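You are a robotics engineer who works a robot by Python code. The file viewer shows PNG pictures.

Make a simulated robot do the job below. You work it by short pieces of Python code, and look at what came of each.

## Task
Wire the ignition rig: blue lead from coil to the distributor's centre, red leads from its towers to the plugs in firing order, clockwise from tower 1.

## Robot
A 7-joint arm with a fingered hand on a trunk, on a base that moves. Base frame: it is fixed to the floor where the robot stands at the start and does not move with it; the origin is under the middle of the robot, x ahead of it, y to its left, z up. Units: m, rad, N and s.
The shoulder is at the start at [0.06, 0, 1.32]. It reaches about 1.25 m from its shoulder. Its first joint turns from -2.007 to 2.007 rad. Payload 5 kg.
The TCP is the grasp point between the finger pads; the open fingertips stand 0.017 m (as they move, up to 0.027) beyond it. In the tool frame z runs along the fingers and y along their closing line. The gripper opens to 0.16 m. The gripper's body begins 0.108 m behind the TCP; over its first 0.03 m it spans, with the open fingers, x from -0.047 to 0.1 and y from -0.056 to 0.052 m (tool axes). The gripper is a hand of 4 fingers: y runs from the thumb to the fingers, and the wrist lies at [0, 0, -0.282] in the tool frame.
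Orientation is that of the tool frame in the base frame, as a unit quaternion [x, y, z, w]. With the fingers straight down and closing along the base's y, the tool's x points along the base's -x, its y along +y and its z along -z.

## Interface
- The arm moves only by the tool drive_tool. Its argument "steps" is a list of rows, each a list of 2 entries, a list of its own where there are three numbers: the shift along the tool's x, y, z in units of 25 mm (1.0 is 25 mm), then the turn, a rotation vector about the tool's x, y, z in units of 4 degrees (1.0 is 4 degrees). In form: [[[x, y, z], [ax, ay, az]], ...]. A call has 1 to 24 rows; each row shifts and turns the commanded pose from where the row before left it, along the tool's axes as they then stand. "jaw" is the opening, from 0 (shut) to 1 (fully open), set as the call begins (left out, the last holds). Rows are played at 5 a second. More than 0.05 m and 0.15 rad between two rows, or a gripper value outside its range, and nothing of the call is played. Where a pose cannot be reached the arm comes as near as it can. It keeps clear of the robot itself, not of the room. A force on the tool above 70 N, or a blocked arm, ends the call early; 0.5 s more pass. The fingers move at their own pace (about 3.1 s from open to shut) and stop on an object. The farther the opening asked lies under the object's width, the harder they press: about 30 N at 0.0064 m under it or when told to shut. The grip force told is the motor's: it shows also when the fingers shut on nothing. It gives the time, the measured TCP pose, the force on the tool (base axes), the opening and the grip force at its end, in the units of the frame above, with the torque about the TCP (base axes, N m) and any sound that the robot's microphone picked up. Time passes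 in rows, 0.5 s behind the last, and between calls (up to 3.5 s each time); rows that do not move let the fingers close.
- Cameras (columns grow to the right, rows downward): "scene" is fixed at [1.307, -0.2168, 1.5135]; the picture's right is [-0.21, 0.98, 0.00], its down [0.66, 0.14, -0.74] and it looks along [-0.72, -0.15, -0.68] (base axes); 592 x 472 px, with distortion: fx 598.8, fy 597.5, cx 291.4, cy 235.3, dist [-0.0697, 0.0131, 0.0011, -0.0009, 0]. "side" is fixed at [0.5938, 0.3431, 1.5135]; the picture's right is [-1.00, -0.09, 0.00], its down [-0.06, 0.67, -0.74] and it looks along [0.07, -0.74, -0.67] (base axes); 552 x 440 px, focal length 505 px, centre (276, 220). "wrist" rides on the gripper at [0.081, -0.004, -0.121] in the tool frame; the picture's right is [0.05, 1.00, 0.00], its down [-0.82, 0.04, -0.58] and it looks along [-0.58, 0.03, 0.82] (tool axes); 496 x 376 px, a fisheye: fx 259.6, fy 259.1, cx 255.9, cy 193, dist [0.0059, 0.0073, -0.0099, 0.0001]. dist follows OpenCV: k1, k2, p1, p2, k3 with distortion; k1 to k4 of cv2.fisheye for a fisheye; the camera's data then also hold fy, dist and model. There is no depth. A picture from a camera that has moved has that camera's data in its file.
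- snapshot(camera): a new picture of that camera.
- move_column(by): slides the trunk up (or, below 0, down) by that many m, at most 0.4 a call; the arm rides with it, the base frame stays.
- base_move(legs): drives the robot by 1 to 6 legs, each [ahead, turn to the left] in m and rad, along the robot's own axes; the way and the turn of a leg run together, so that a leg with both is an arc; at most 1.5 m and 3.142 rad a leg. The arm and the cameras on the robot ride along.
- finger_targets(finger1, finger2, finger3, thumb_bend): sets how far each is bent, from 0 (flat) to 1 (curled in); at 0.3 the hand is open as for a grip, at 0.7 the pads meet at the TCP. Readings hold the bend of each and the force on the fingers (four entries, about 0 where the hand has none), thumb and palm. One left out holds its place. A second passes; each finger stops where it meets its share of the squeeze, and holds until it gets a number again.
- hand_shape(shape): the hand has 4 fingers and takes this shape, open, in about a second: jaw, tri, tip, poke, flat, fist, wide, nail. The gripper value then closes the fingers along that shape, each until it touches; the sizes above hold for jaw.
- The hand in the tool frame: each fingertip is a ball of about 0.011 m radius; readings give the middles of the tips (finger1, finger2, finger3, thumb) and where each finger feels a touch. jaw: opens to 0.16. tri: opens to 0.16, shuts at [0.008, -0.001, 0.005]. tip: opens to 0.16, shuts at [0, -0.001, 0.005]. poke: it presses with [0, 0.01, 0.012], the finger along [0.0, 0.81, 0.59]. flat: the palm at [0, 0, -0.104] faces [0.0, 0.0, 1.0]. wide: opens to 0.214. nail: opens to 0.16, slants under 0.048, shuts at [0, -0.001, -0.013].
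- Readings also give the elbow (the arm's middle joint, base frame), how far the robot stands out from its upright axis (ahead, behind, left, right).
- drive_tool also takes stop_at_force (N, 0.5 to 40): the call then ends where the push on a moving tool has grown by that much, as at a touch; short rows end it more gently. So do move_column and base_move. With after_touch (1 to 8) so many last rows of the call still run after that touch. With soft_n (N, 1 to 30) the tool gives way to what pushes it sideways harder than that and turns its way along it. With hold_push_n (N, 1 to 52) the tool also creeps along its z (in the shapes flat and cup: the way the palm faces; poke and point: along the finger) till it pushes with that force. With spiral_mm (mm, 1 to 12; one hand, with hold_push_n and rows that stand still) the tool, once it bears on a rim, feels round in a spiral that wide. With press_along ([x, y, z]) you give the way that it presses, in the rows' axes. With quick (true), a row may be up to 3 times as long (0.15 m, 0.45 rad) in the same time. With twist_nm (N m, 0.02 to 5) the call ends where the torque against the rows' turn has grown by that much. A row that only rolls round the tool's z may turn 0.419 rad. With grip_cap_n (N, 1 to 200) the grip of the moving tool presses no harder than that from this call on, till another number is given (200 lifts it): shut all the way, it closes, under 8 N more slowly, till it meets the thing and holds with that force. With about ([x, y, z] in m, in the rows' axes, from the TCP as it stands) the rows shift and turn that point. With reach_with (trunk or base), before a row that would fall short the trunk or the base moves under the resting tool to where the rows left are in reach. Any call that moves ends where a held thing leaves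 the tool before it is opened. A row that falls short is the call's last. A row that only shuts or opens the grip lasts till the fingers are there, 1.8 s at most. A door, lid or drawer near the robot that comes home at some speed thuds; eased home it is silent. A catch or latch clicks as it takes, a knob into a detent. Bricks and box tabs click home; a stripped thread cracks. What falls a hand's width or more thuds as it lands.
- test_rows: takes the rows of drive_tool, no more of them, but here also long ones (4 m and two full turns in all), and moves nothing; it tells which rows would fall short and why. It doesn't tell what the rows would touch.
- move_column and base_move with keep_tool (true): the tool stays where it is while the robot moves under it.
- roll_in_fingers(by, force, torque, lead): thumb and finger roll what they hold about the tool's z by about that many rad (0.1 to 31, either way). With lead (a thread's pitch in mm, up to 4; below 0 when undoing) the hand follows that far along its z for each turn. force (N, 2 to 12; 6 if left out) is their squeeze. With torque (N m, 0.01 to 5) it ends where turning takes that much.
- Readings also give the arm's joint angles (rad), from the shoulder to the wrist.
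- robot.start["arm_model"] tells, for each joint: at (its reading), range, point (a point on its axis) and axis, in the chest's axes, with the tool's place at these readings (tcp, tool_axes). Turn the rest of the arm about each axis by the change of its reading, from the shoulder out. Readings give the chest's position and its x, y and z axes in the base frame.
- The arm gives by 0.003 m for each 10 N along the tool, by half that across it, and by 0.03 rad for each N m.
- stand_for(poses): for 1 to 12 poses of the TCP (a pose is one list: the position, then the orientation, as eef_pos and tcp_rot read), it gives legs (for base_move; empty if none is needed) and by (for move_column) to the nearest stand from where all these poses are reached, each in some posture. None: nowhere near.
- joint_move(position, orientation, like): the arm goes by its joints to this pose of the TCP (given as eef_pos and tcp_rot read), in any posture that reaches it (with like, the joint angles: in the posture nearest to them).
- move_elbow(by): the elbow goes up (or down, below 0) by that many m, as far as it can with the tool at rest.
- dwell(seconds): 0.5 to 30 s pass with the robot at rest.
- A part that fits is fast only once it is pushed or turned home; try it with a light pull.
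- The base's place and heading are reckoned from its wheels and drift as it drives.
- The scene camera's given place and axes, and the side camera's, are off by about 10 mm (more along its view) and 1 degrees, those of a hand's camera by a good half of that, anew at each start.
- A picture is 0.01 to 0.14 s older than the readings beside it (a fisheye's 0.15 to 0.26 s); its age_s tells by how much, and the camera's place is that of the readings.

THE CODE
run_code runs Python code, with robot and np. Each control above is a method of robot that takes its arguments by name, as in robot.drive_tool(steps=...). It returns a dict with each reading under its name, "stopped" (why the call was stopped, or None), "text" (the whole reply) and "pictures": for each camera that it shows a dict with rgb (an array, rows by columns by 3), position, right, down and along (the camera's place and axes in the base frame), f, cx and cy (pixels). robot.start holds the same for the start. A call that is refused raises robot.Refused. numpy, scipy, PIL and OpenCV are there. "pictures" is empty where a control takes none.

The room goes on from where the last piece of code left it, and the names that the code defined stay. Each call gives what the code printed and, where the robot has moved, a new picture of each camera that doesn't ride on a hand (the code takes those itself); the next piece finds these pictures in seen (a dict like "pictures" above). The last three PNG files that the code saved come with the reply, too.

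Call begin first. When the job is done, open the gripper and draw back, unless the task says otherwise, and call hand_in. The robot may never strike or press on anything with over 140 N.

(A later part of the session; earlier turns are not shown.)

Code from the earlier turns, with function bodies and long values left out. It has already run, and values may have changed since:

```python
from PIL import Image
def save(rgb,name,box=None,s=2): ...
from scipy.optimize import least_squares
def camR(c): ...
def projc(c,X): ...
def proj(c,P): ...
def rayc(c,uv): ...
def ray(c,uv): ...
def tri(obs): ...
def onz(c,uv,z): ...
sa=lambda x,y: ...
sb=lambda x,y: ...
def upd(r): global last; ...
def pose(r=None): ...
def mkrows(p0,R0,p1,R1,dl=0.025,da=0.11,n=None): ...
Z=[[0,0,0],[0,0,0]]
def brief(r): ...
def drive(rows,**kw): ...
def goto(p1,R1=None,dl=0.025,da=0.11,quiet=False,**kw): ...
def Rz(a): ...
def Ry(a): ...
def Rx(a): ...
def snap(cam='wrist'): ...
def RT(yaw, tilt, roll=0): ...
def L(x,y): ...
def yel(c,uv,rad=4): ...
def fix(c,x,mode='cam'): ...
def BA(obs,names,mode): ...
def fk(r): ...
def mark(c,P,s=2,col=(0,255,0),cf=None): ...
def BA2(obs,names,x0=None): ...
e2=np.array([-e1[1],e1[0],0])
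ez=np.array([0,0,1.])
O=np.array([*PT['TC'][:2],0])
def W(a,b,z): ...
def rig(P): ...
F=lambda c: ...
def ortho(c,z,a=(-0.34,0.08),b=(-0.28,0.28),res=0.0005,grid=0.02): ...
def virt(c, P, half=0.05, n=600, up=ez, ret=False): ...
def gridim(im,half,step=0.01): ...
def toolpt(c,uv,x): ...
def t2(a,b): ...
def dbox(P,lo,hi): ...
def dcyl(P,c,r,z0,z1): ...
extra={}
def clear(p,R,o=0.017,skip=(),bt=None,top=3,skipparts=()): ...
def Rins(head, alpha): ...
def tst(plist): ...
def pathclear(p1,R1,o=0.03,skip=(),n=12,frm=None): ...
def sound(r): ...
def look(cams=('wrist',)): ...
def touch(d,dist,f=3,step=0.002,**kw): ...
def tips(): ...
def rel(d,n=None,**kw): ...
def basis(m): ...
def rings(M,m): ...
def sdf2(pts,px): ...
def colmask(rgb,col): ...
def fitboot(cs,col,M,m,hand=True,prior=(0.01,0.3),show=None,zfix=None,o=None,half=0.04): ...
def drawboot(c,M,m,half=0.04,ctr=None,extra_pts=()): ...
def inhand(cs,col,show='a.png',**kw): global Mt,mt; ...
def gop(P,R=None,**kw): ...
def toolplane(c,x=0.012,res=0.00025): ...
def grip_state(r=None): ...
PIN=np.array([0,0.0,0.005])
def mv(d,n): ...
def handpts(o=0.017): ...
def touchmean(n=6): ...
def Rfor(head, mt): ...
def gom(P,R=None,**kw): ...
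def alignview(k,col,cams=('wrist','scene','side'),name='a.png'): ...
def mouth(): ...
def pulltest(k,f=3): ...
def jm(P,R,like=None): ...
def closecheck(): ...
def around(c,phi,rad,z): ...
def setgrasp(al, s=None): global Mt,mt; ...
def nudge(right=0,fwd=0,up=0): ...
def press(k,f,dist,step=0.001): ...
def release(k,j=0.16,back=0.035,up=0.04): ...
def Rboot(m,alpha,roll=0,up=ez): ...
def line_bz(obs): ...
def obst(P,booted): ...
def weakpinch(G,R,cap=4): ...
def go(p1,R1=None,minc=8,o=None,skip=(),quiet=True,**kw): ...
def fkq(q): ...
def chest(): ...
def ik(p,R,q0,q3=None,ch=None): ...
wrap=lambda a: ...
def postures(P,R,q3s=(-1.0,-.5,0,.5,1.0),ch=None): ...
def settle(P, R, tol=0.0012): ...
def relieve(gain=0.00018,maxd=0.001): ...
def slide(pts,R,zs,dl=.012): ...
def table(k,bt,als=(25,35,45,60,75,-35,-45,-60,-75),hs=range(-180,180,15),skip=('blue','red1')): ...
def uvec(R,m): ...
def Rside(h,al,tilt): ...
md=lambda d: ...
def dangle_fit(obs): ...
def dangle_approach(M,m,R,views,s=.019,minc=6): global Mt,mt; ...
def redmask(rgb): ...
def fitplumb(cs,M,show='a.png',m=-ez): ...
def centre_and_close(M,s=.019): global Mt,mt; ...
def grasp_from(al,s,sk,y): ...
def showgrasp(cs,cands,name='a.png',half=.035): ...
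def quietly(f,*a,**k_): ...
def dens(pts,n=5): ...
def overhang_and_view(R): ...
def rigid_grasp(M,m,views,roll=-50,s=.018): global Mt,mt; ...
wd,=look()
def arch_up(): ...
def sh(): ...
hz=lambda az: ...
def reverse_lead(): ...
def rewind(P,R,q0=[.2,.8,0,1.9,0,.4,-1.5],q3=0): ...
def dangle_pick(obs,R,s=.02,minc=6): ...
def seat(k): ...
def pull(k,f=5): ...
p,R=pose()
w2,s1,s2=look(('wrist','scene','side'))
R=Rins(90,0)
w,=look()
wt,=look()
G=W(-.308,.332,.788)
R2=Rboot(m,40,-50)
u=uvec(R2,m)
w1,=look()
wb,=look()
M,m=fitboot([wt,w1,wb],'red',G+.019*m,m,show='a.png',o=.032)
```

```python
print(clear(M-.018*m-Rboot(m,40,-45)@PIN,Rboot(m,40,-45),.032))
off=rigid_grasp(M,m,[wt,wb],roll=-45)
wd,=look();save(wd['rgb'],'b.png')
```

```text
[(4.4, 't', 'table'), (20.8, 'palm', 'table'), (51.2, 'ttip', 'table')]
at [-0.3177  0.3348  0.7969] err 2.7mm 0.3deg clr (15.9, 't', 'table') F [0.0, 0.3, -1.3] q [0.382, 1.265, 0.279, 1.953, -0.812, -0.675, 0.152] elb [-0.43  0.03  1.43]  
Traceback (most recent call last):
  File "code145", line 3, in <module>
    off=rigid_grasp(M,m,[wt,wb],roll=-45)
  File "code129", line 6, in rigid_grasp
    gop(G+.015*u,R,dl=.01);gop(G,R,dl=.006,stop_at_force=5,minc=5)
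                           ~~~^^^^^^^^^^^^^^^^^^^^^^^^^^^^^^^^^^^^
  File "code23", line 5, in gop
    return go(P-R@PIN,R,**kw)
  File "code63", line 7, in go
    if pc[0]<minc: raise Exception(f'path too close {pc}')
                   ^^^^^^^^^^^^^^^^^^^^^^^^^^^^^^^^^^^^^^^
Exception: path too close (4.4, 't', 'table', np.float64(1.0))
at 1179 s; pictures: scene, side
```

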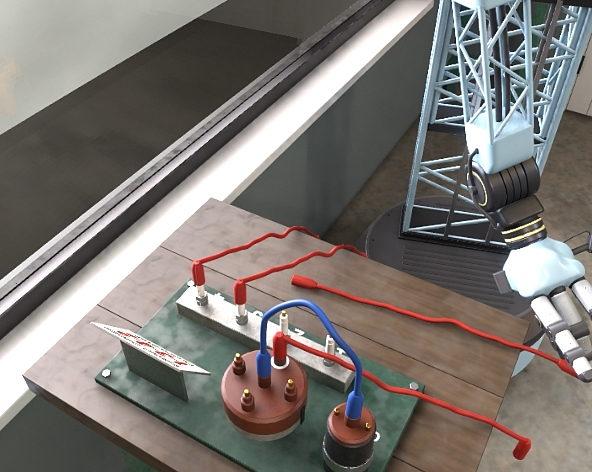

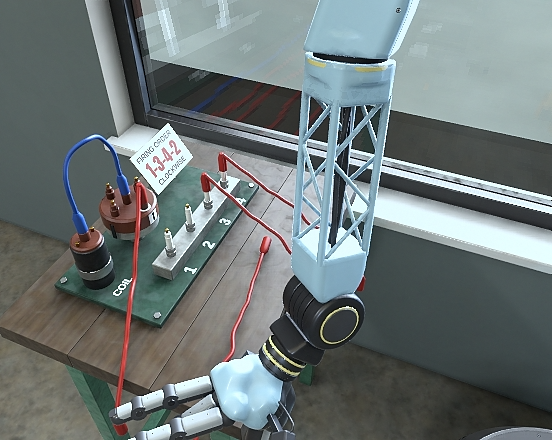

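```python
print(clear(M-.018*m-Rboot(m,40,-33)@PIN,Rboot(m,40,-33),.032))
off=rigid_grasp(M,m,[wt,wb],roll=-33)
wd,=look();save(wd['rgb'],'b.png')
```

```text
[(10.0, 't', 'table'), (33.3, 'palm', 'table'), (44.1, 'i3', 'red1')]
at [-0.3125  0.3358  0.801 ] err 1.1mm 0.4deg clr (17.9, 't', 'table') F [-0.6, 0.0, 0.0] q [0.433, 1.237, 0.368, 1.911, -0.89, -0.424, 0.372] elb [-0.44  0.01  1.45]  
at [-0.304   0.3327  0.7876] err 0.7mm 0.6deg clr (10.0, 't', 'table') F [-0.9, 0.4, -1.5] q [0.454, 1.274, 0.379, 1.874, -0.932, -0.417, 0.382] elb [-0.43 -0.01  1.43]  
  settle err [-0.7 -0.2  0.7]
boot grip pt in tool [ 0.3 -0.3  5.1]
  t 1183.7 op 0.0143 F 5.7 [0.0, 4.8, 0.1, 0.1, 4.8, 0.1] tips [[30.7, 95.0, 4.7], [0.7, 16.1, 6.1], [-30.1, 98.5, 2.8], [-0.1, -20.1, 4.4]] touch [None, [-0.1, 7.1, 6.9], None, [1.1, -10.3, 3.7]] 
touch mean [[-0.8, 7.2, 7.1], [1.0, -10.0, 2.9]] sd 0.34 op 0.0143 ff [0.0, 4.9, 0.0, 0.0, 4.9, 0.0]
boot offset outward (mm) ~ -0.1
at 1187 s; pictures: scene, side, a.png, b.png
```

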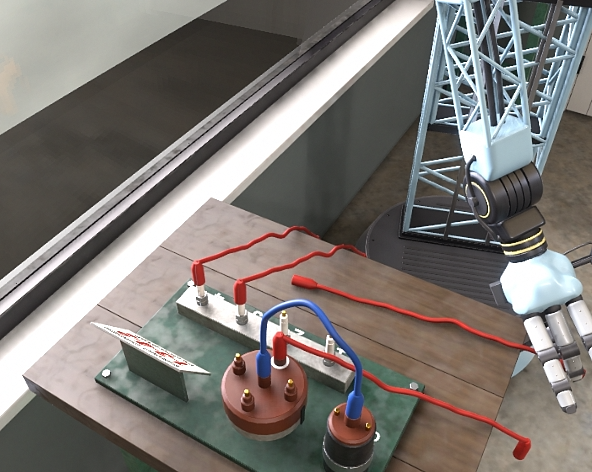

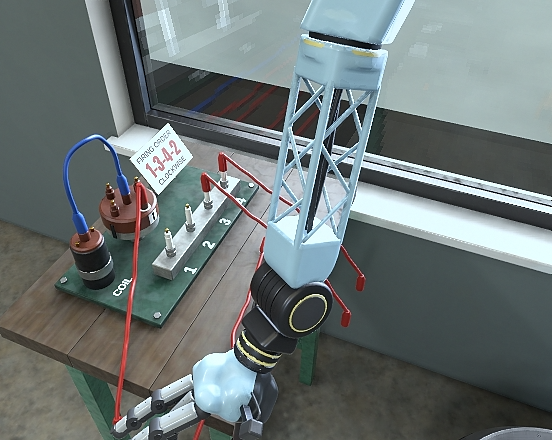

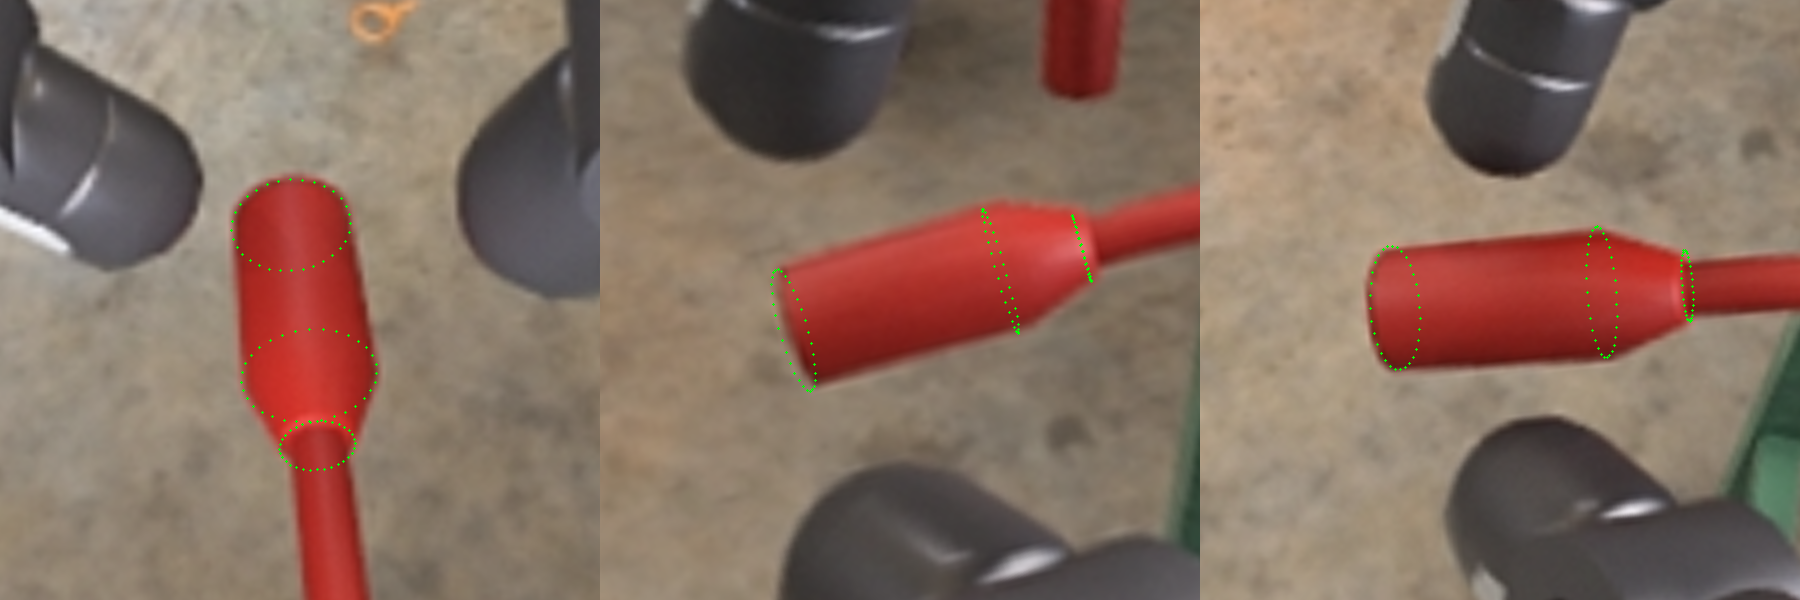

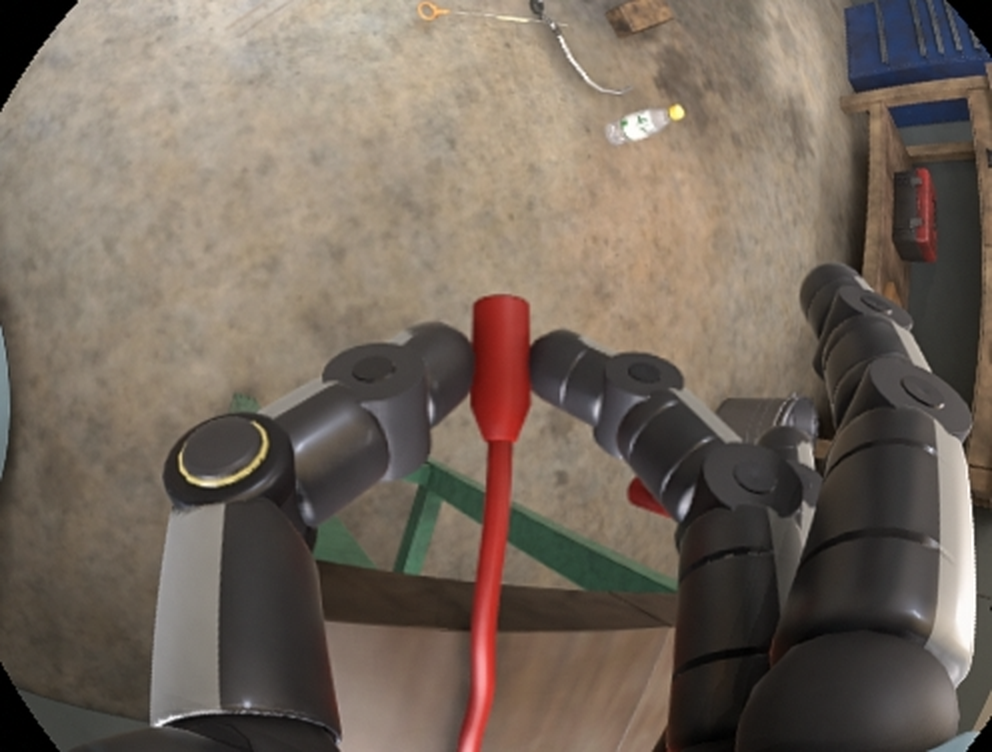

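```python
arch_up()
upd(robot.dwell(seconds=1.5));grip_state()
w,=look();save(w['rgb'],'b.png')
```

```text
t 1188.6 op 0.0135 F 30.0 [0.0, 26.2, 0.0, 0.1, 26.3, 0.0] tips [[29.6, 95.8, 4.8], [-0.1, 15.1, 5.7], [-30.1, 96.2, 3.7], [0.1, -17.9, 2.5]] touch [None, [-0.8, 8.0, 5.9], None, [1.3, -8.4, 3.6]] 
at [-0.3057  0.368   0.776 ] err 0.7mm 0.6deg clr (8.9, 't', 'table') F [-0.4, -0.5, 0.1] q [0.017, 1.302, 0.061, 1.965, -0.351, -1.009, -0.279] elb [-0.45  0.19  1.41]  
at [-0.3041  0.3911  0.7907] err 1.4mm 0.3deg clr (17.6, 'palm', 'table') F [0.7, 0.1, -0.3] q [-0.145, 1.3, -0.052, 1.967, -0.286, -1.107, -0.552] elb [-0.48  0.26  1.41]  
at [-0.3059  0.381   0.8503] err 1.3mm 0.2deg clr (34.3, 't', 'table') F [-0.2, 0.6, 0.3] q [-0.157, 1.168, -0.072, 2.073, -0.283, -1.061, -0.562] elb [-0.5   0.26  1.48]  
at [-0.3003  0.3297  0.9385] err 1.6mm 0.2deg clr (49.3, 't', 'table') F [-1.1, 0.4, -0.5] q [-0.087, 0.976, -0.113, 2.208, -0.41, -1.021, -0.518] elb [-0.52  0.21  1.57]  
  t 1197.1 op 0.0131 F 29.9 [0.0, 26.3, 0.0, 0.0, 27.0, 0.1] tips [[29.6, 95.8, 4.8], [-0.7, 14.5, 5.9], [-29.8, 94.2, 4.5], [0.1, -17.9, 2.5]] touch [None, [-0.6, 6.4, 4.2], None, [-0.8, -8.3, 4.1]] 
  t 1200.0 op 0.0131 F 30.4 [0.1, 26.3, 0.0, 0.0, 27.0, 0.0] tips [[29.6, 95.8, 4.8], [-0.7, 14.5, 5.9], [-29.8, 94.2, 4.5], [0.1, -17.9, 2.5]] touch [None, [0.1, 6.6, 5.5], None, [-0.3, -8.7, 3.9]]
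at 1201 s; pictures: scene, side, a.png, b.png
```

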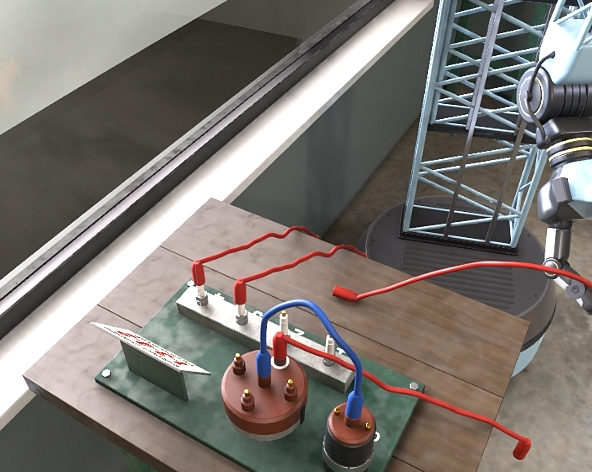

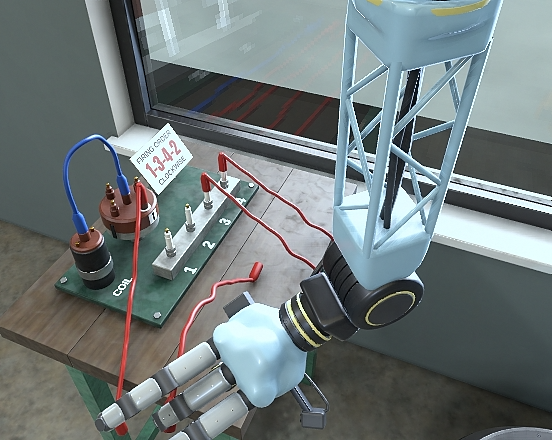

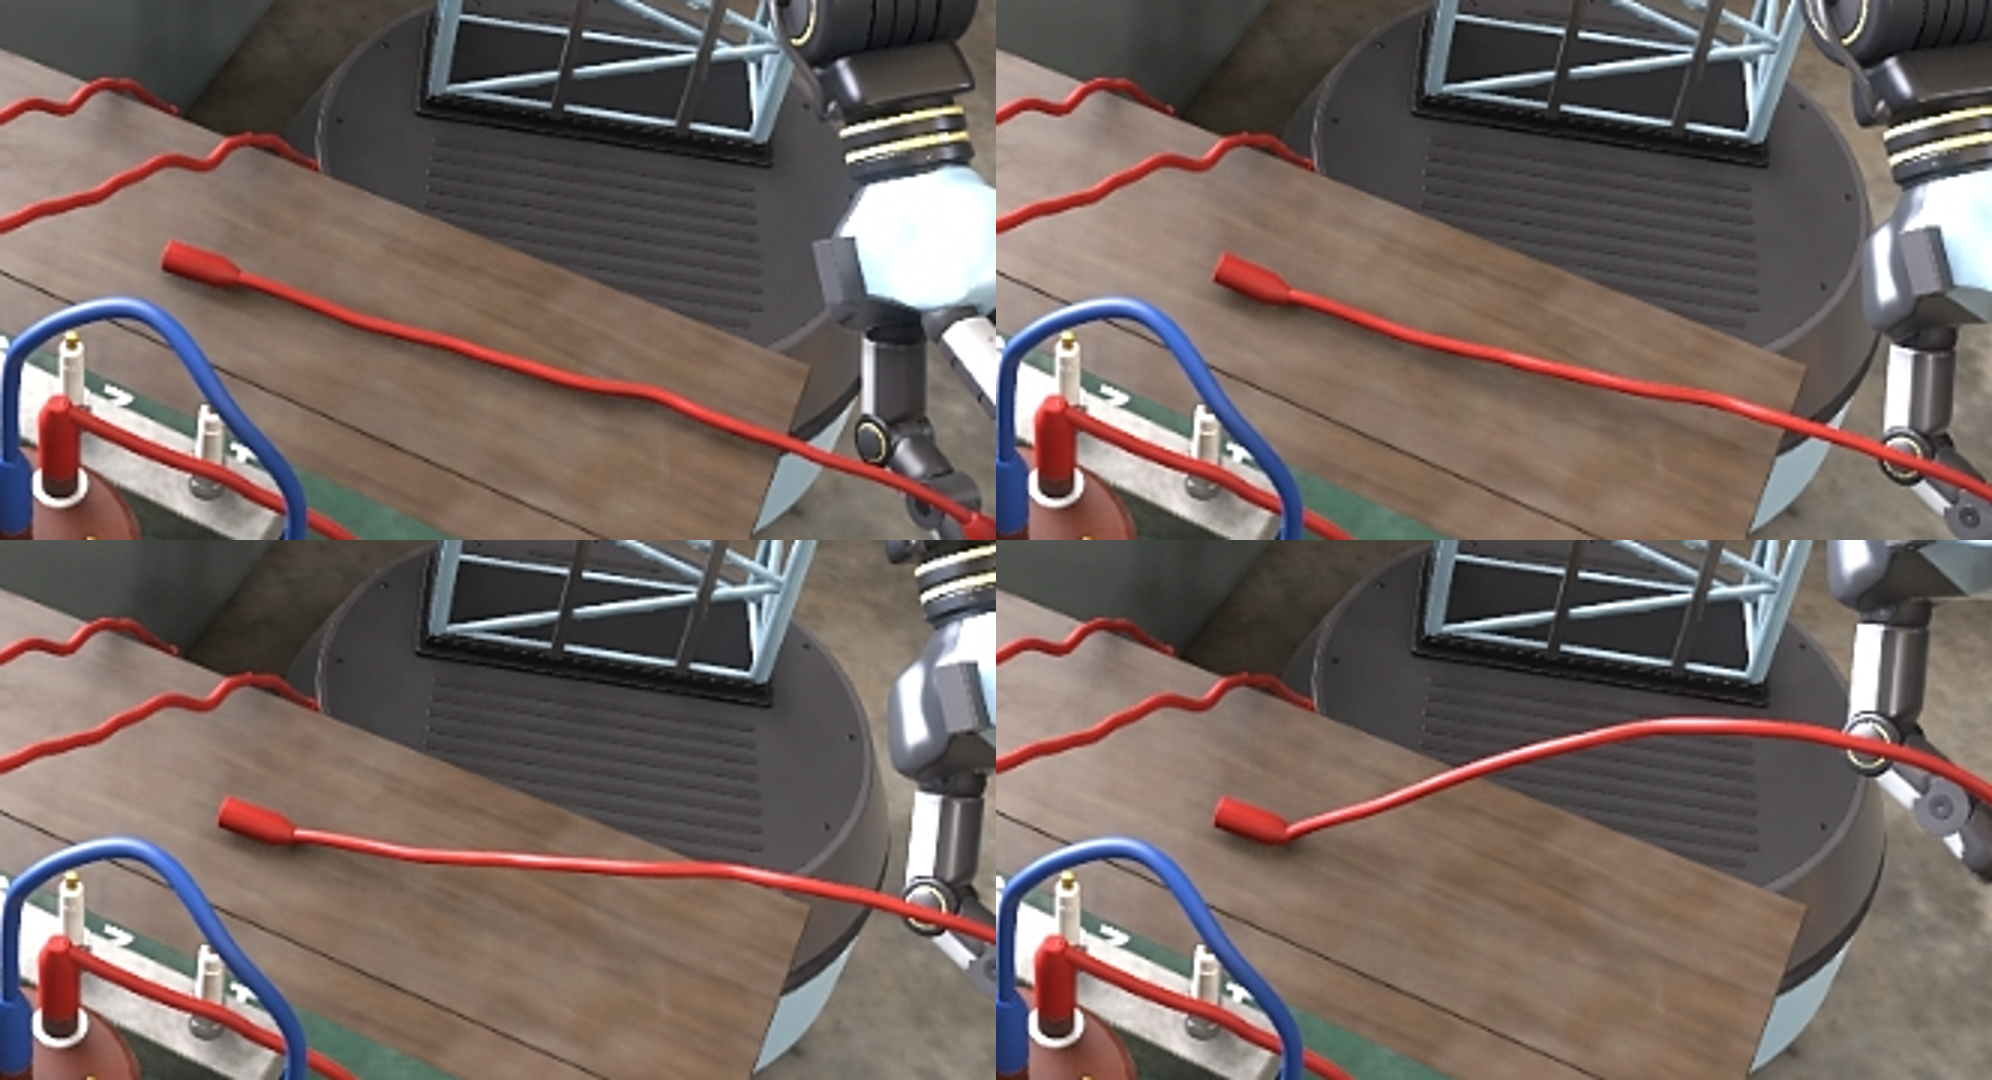

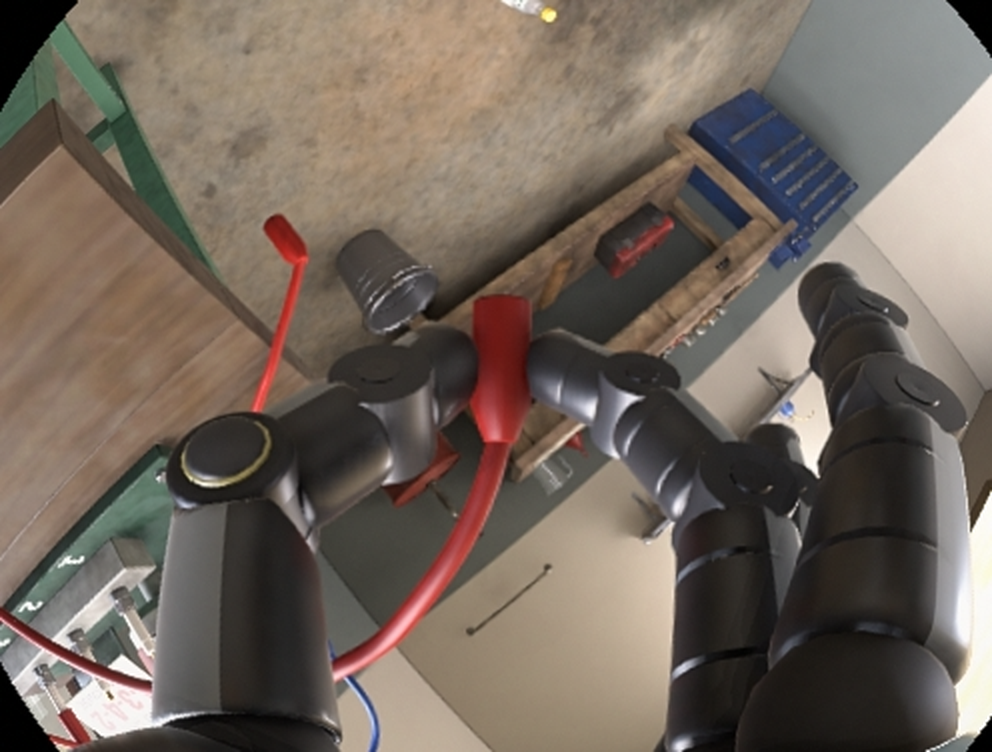

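```python
pl=[(W(-.29,.26,1.06),Rside(0,45,55)),(W(-.28,.20,1.21),Rboot(hz(65),30,-10)),(W(-.24,.19,1.23),Rboot(hz(15),30,0)),(W(-.24,.18,1.23),Rboot(hz(-40),32,0)),(W(-.295,.18,1.22),Rboot(hz(-90),45,0))]
tst([(P-R_@PIN,R_) for P,R_ in pl])
for P,R_ in pl: gop(P,R_,dl=.02,da=.08)
upd(robot.dwell(seconds=1.0));grip_state()
w,s1,s2=look(('wrist','scene','side'));save(w['rgb'],'b.png')
```

```text
every row is in reach

at [-0.2904  0.2592  1.0599] err 0.9mm 0.3deg clr (115.6, 't', 'table') F [-0.1, -0.3, 0.3] q [0.094, 0.808, -0.117, 2.342, -0.574, -1.206, -0.386] elb [-0.54  0.12  1.63]  
at [-0.2814  0.1998  1.2119] err 2.4mm 0.2deg clr (218.0, 'i3', 'blue') F [0.2, -0.9, -0.5] q [0.555, 0.485, 0.147, 2.194, -1.47, -0.862, 1.897] elb [-0.66 -0.01  1.74]  
at [-0.2391  0.1906  1.2287] err 1.7mm 0.1deg clr (220.5, 'i3', 'blue') F [0.1, 0.4, -0.4] q [0.206, 0.367, 0.082, 2.349, -0.089, -0.621, 1.578] elb [-0.71  0.07  1.78]  
at [-0.241   0.1795  1.2299] err 1.1mm 0.2deg clr (248.8, 'i3', 'blue') F [-0.1, 0.9, -0.7] q [-0.298, 0.504, -0.098, 2.039, 1.682, -0.888, 0.838] elb [-0.69  0.2   1.74]  
at [-0.2944  0.1817  1.221 ] err 2.0mm 0.3deg clr (281.5, 'nail', 'blue') F [0.0, 0.2, -0.1] q [-0.197, 0.649, -0.024, 1.639, 2.463, -1.347, 0.813] elb [-0.63  0.21  1.7 ]  
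  t 1221.9 op 0.0128 F 29.7 [0.0, 26.3, 0.0, 0.0, 26.3, 0.0] tips [[29.7, 93.7, 5.2], [-0.7, 14.5, 5.9], [-29.8, 94.2, 4.5], [0.1, -17.9, 2.5]] touch [None, [0.3, 6.9, 4.7], None, [0.4, -8.7, 3.3]]
at 1222 s; pictures: scene, side, b.png
```

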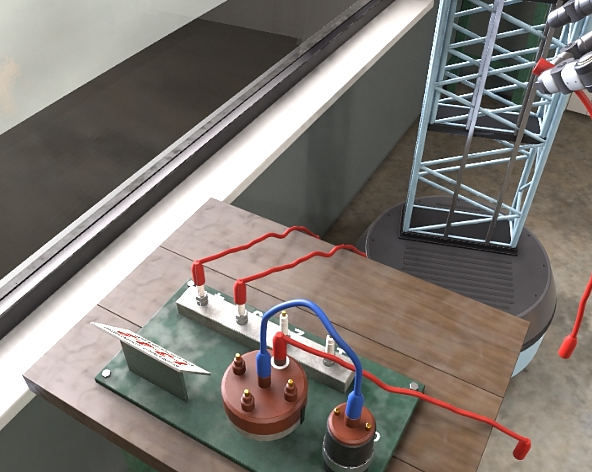

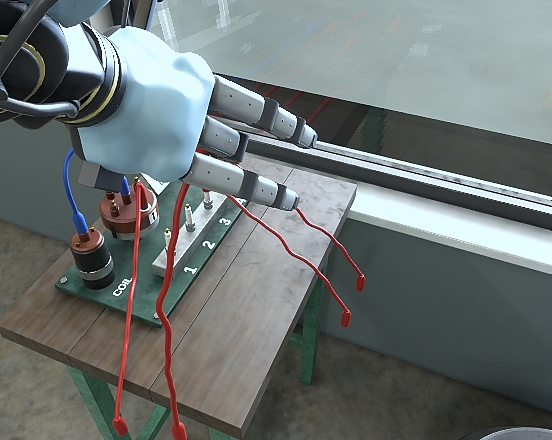

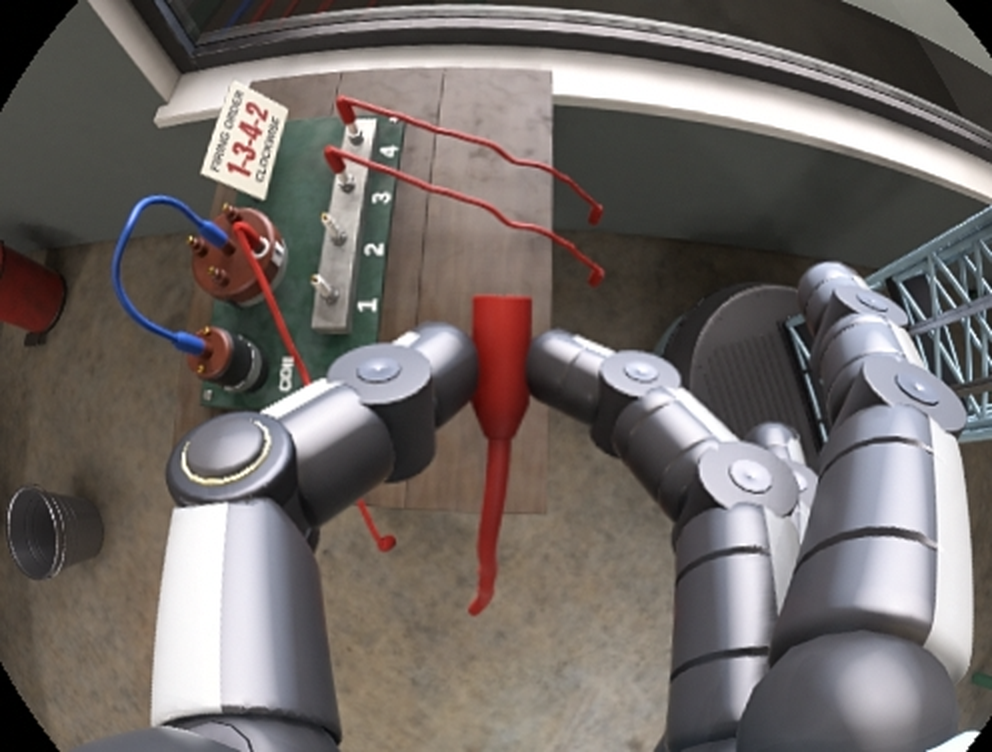

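```python
print('P3 cable at edge',rig(onz(F(w),L(553,232),.8035)),'P4',rig(onz(F(w),L(553,171),.8035)))
print('P3 boot',tri([(F(w),L(596,283)),(F(s2),(345,326))])[0].round(3),rig(tri([(F(w),L(596,283)),(F(s2),(345,326))])[0]))
print('P4 boot',rig(tri([(F(w),L(595,220)),(F(s2),(360,290))])[0]))
print('P3 mid',rig(tri([(F(w),L(500,212)),(F(s2),(284,246))])[0]))
R=Rboot(hz(-90),60,0)
pl=[(W(-.308,.19,1.08),R),(W(-.308,.09,1.04),R),(W(-.30,.015,.945),R),(W(-.285,-.032,.86),Rboot(hz(-90),65,0))]
for P,R_ in pl: gop(P,R_,dl=.012)
w,s1,s2=look(('wrist','scene','side'));save(w['rgb'],'b.png')
```

```text
P3 cable at edge [-0.35   -0.0667  0.8035] P4 [-0.3496 -0.1543  0.8035]
P3 boot [ 0.505 -0.243  0.686] [-0.4233 -0.0481  0.6859]
P4 boot [-0.4247 -0.1519  0.6793]
P3 mid [-0.2843 -0.0732  0.832 ]
at [-0.3087  0.1897  1.0799] err 0.8mm 0.4deg clr (260.1, 'i3', 'table') F [0.1, 0.0, 0.7] q [-0.101, 0.723, 0.026, 1.766, 2.546, -0.983, 0.86] elb [-0.59  0.19  1.67]  
at [-0.3072  0.0882  1.0404] err 2.1mm 0.4deg clr (219.8, 'ttip', 'P1') F [0.6, 0.4, -1.0] q [-0.01, 0.74, -0.04, 1.866, 2.473, -0.819, 0.822] elb [-0.57  0.16  1.66]  
at [-0.2997  0.0154  0.9451] err 0.5mm 0.3deg clr (108.5, 'nail', 'red3') F [0.4, 0.1, 0.1] q [0.04, 0.895, -0.12, 1.857, 2.396, -0.644, 0.852] elb [-0.52  0.15  1.6 ]  
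at [-0.2857 -0.034   0.8609] err 2.2mm 0.6deg clr (10.6, 'nail', 'red3') F [0.5, 0.4, -0.9] q [0.159, 1.033, -0.108, 1.787, 2.36, -0.504, 0.829] elb [-0.48  0.11  1.54]
at 1234 s; pictures: scene, side, b.png
```

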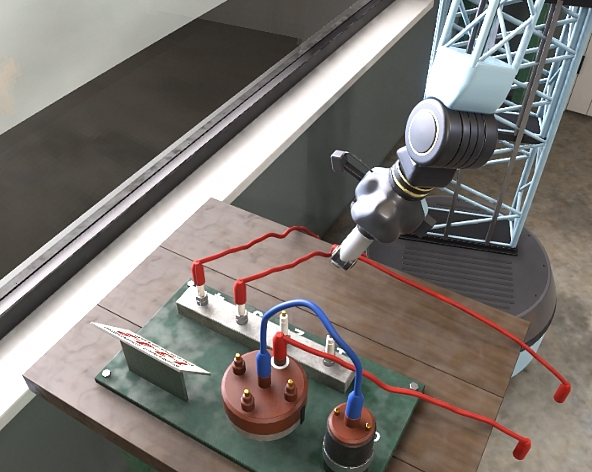

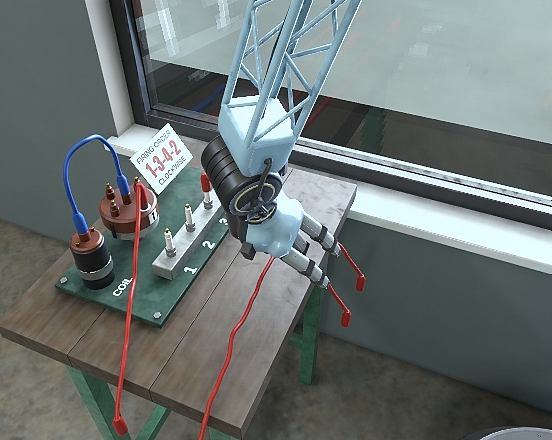

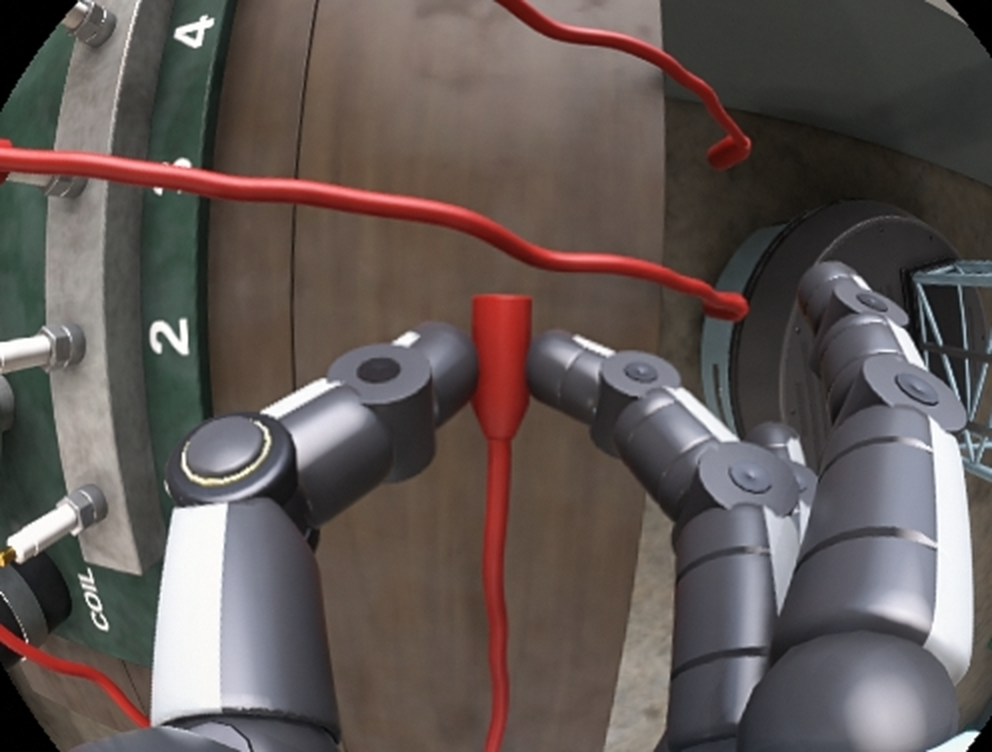

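```python
extra['red3']=(dens(np.array([[-.105,-.1045,.925],[-.2,-.085,.87],[-.284,-.073,.832],[-.35,-.067,.805],[-.40,-.055,.76],[-.423,-.048,.725],[-.423,-.048,.69]])),.005)
extra['red4']=(dens(np.array([[-.105,-.174,.925],[-.2,-.168,.87],[-.284,-.16,.832],[-.35,-.154,.805],[-.40,-.153,.76],[-.425,-.152,.72],[-.425,-.152,.685]])),.005)
gop(W(-.28,-.044,.823),Rboot(hz(-90),68,0),dl=.008,minc=3,stop_at_force=4)
touch(-ez,0.007,2.5,0.0015)
drive([Z]*3,jaw=0.2);drive([Z]*2)
gop(W(-.28,-.035,.90),minc=-3,dl=.015)
gop(W(-.33,.07,1.03))
rewind(W(-.36,.2,1.02),Rins(20,5))
gop(W(-.385,.33,.87),Rins(10,20))
gop(W(-.385,.335,.815),Rins(10,25))
wa,=look();save(wa['rgb'],'b.png')
gop(W(-.345,.34,.86),Rins(45,20))
gop(W(-.30,.345,.84),Rins(88,14))
wb,=look();save(wb['rgb'],'c.png')
```

```text
at [-0.2822 -0.0431  0.8226] err 2.4mm 0.3deg clr (7.8, 'nail', 'table') F [0.4, -0.6, -0.3] q [0.22, 1.091, -0.08, 1.751, 2.349, -0.447, 0.803] elb [-0.46  0.09  1.52]  
touch: moved 6.3 pin [-0.2812 -0.0422  0.8163] F [-0.1, 0.0, 0.1] ff [0.1, 26.3, 0.1, 0.0, 26.3, 0.0] op 0.0128 | None {'touch': [None, [0.0001, 0.0066, 0.0055], None, [0.0004, -0.0087, 0.004]]}
at [-0.2795 -0.0346  0.8996] err 0.8mm 0.3deg clr (1.1, 'nail', 'table') F [0.0, -0.6, 0.4] q [0.244, 0.949, -0.035, 1.812, 2.381, -0.529, 0.742] elb [-0.49  0.08  1.58]  
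at [-0.3302  0.0689  1.0307] err 1.3mm 0.2deg clr (45.9, 'nail', 'red3') F [1.0, -0.1, -0.5] q [0.124, 0.684, 0.035, 1.963, 2.487, -0.689, 0.773] elb [-0.58  0.11  1.68]  
(array([ 0.0502,  0.6127,  0.    ,  2.0896,  0.0217,  0.352 , -1.6759]), array([-0.6103,  0.1301,  1.7045]))
jm at [-0.3598  0.2003  1.0208] q [0.079, 0.616, 0.035, 2.087, -0.037, 0.356, -1.623] elbow [0.3808, -0.0231, 1.7022]  
at [-0.3839  0.3295  0.8692] err 1.4mm 0.3deg clr (74.3, 'nail', 'table') F [0.9, -0.3, -0.7] q [-0.344, 0.923, -0.126, 2.117, 0.209, -0.222, -1.358] elb [-0.58  0.3   1.59]  
at [-0.3851  0.3337  0.8141] err 1.6mm 0.4deg clr (44.2, 't', 'table') F [0.8, -0.2, -0.2] q [-0.377, 1.051, -0.126, 2.096, 0.23, -0.394, -1.325] elb [-0.57  0.33  1.53]  
at [-0.346   0.3413  0.8609] err 1.9mm 0.4deg clr (42.9, 't', 'table') F [0.5, -0.1, -0.7] q [-0.037, 0.955, 0.082, 2.018, -0.391, -0.169, -1.574] elb [-0.52  0.2   1.57]  
at [-0.3004  0.3443  0.8405] err 0.9mm 0.7deg clr (71.0, 'i1', 'table') F [-0.4, 0.0, -0.1] q [0.386, 1.166, 0.567, 1.716, -0.784, 0.389, -2.206] elb [-0.45  0.04  1.49]
at 1258 s; pictures: scene, side, b.png, c.png
```

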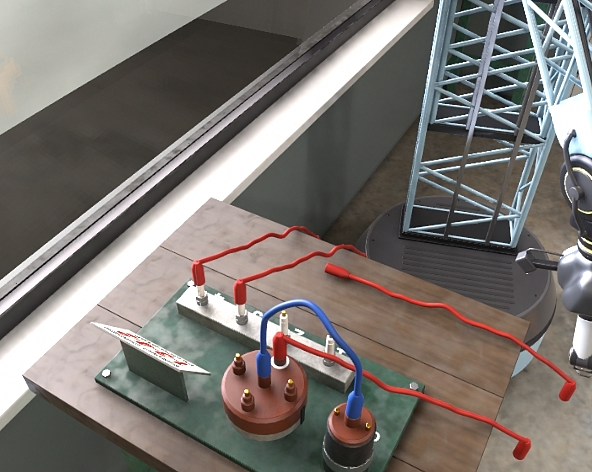

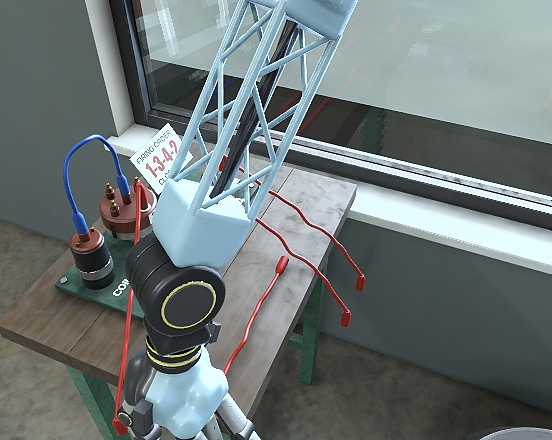

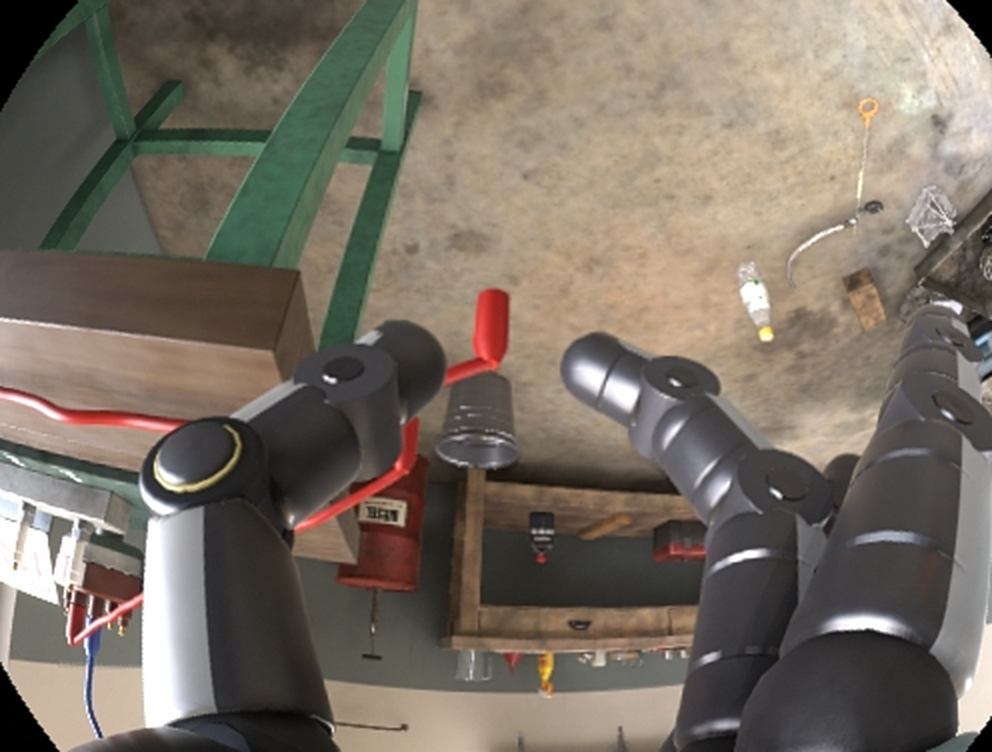

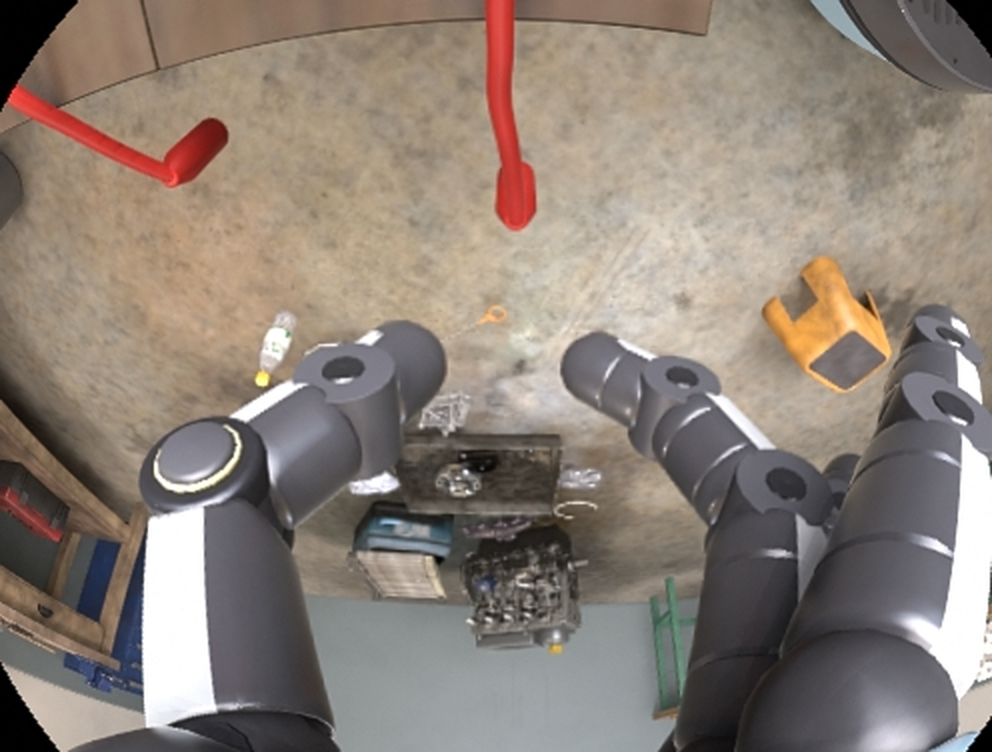

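```python
def fitplumb(cs,M,show='a.png',m=-ez):
    M=np.array(M,float);cfs=[F(c) for c in cs];als=[colmask(c['rgb'],'red') for c in cs]
    for band in (6,4,2.5):
        data=[]
        for c,cf,al in zip(cs,cfs,als):
            pr=proj(cf,np.vstack(rings(M,m)));lo=np.maximum(np.floor(pr.min(0)-8),0).astype(int);hi=np.minimum(np.ceil(pr.max(0)+8),np.array(al.shape[::-1])-1).astype(int)
            X,Y=np.meshgrid(np.arange(lo[0],hi[0]+1),np.arange(lo[1],hi[1]+1));px=np.stack([X.ravel(),Y.ravel()],1).astype(float)
            ok=np.abs(sdf2(pr,px))<band;k_=cf['f']/np.linalg.norm(M-cf['position'])
            ok&=np.linalg.norm(px-proj(cf,M-.04*m)[0],axis=1)>.010*k_
            data.append((cf,px[ok],al[px[ok,1].astype(int),px[ok,0].astype(int)]))
        def res(x):
            return np.concatenate([(1/(1+np.exp(np.clip(sdf2(proj(cf,np.vstack(rings(M+(x-100)/1000,m))),px)/(.45 if band<5 else 1),-30,30)))-al)/.3 for cf,px,al in data])
        M=M+(least_squares(res,np.full(3,100.),loss='cauchy',diff_step=1e-3).x-100)/1000
    if show: Image.fromarray(np.hstack([drawboot(c,M,m,.04) for c in cs])).save(show)
    return M
M,off=dangle_pick([(wa,(490,363)),(wb,(516,222))],Rins(88,14))
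```

```text
neck [-0.3031  0.3442  0.7633] [0.4, 0.5]
mouth [-0.3028  0.3435  0.7242]
at [-0.3025  0.3429  0.7929] err 1.4mm 0.3deg clr (53.2, 'i1', 'table') F [-0.4, 0.8, 0.2] q [0.333, 1.222, 0.499, 1.686, -0.817, 0.319, -2.169] elb [-0.44  0.06  1.46]  
at [-0.3031  0.3419  0.7648] err 1.7mm 0.3deg clr (40.6, 'i1', 'table') F [0.0, -0.1, -0.8] q [0.318, 1.269, 0.476, 1.655, -0.831, 0.297, -2.166] elb [-0.43  0.07  1.43]  
at [-0.3025  0.3448  0.7432] err 1.6mm 0.3deg clr (29.4, 'cam', 'table') F [-0.1, -1.3, 0.2] q [0.318, 1.311, 0.475, 1.625, -0.836, 0.29, -2.176] elb [-0.43  0.07  1.41]  
  settle err [-1.  -1.9  0.5]
mouth [-0.3028  0.3434  0.7245]
boot grip pt in tool [ 1.1 -0.3  5.3]
  t 1267.4 op 0.014 F 6.4 [0.0, 4.6, 0.0, 0.0, 4.7, 0.0] tips [[30.4, 103.7, 1.5], [-0.4, 16.2, 5.8], [-29.8, 96.9, 2.8], [0.0, -18.9, 4.0]] touch [None, [-0.9, 7.6, 6.2], None, [1.1, -8.7, 4.1]] 
touch mean [[-1.2, 8.1, 6.1], [1.3, -8.1, 3.8]] sd 0.36 op 0.0138 ff [0.1, 4.8, 0.1, 0.1, 4.7, 0.0]
boot offset outward (mm) ~ -0.1
at 1271 s; pictures: scene, side, a.png, b.png
```

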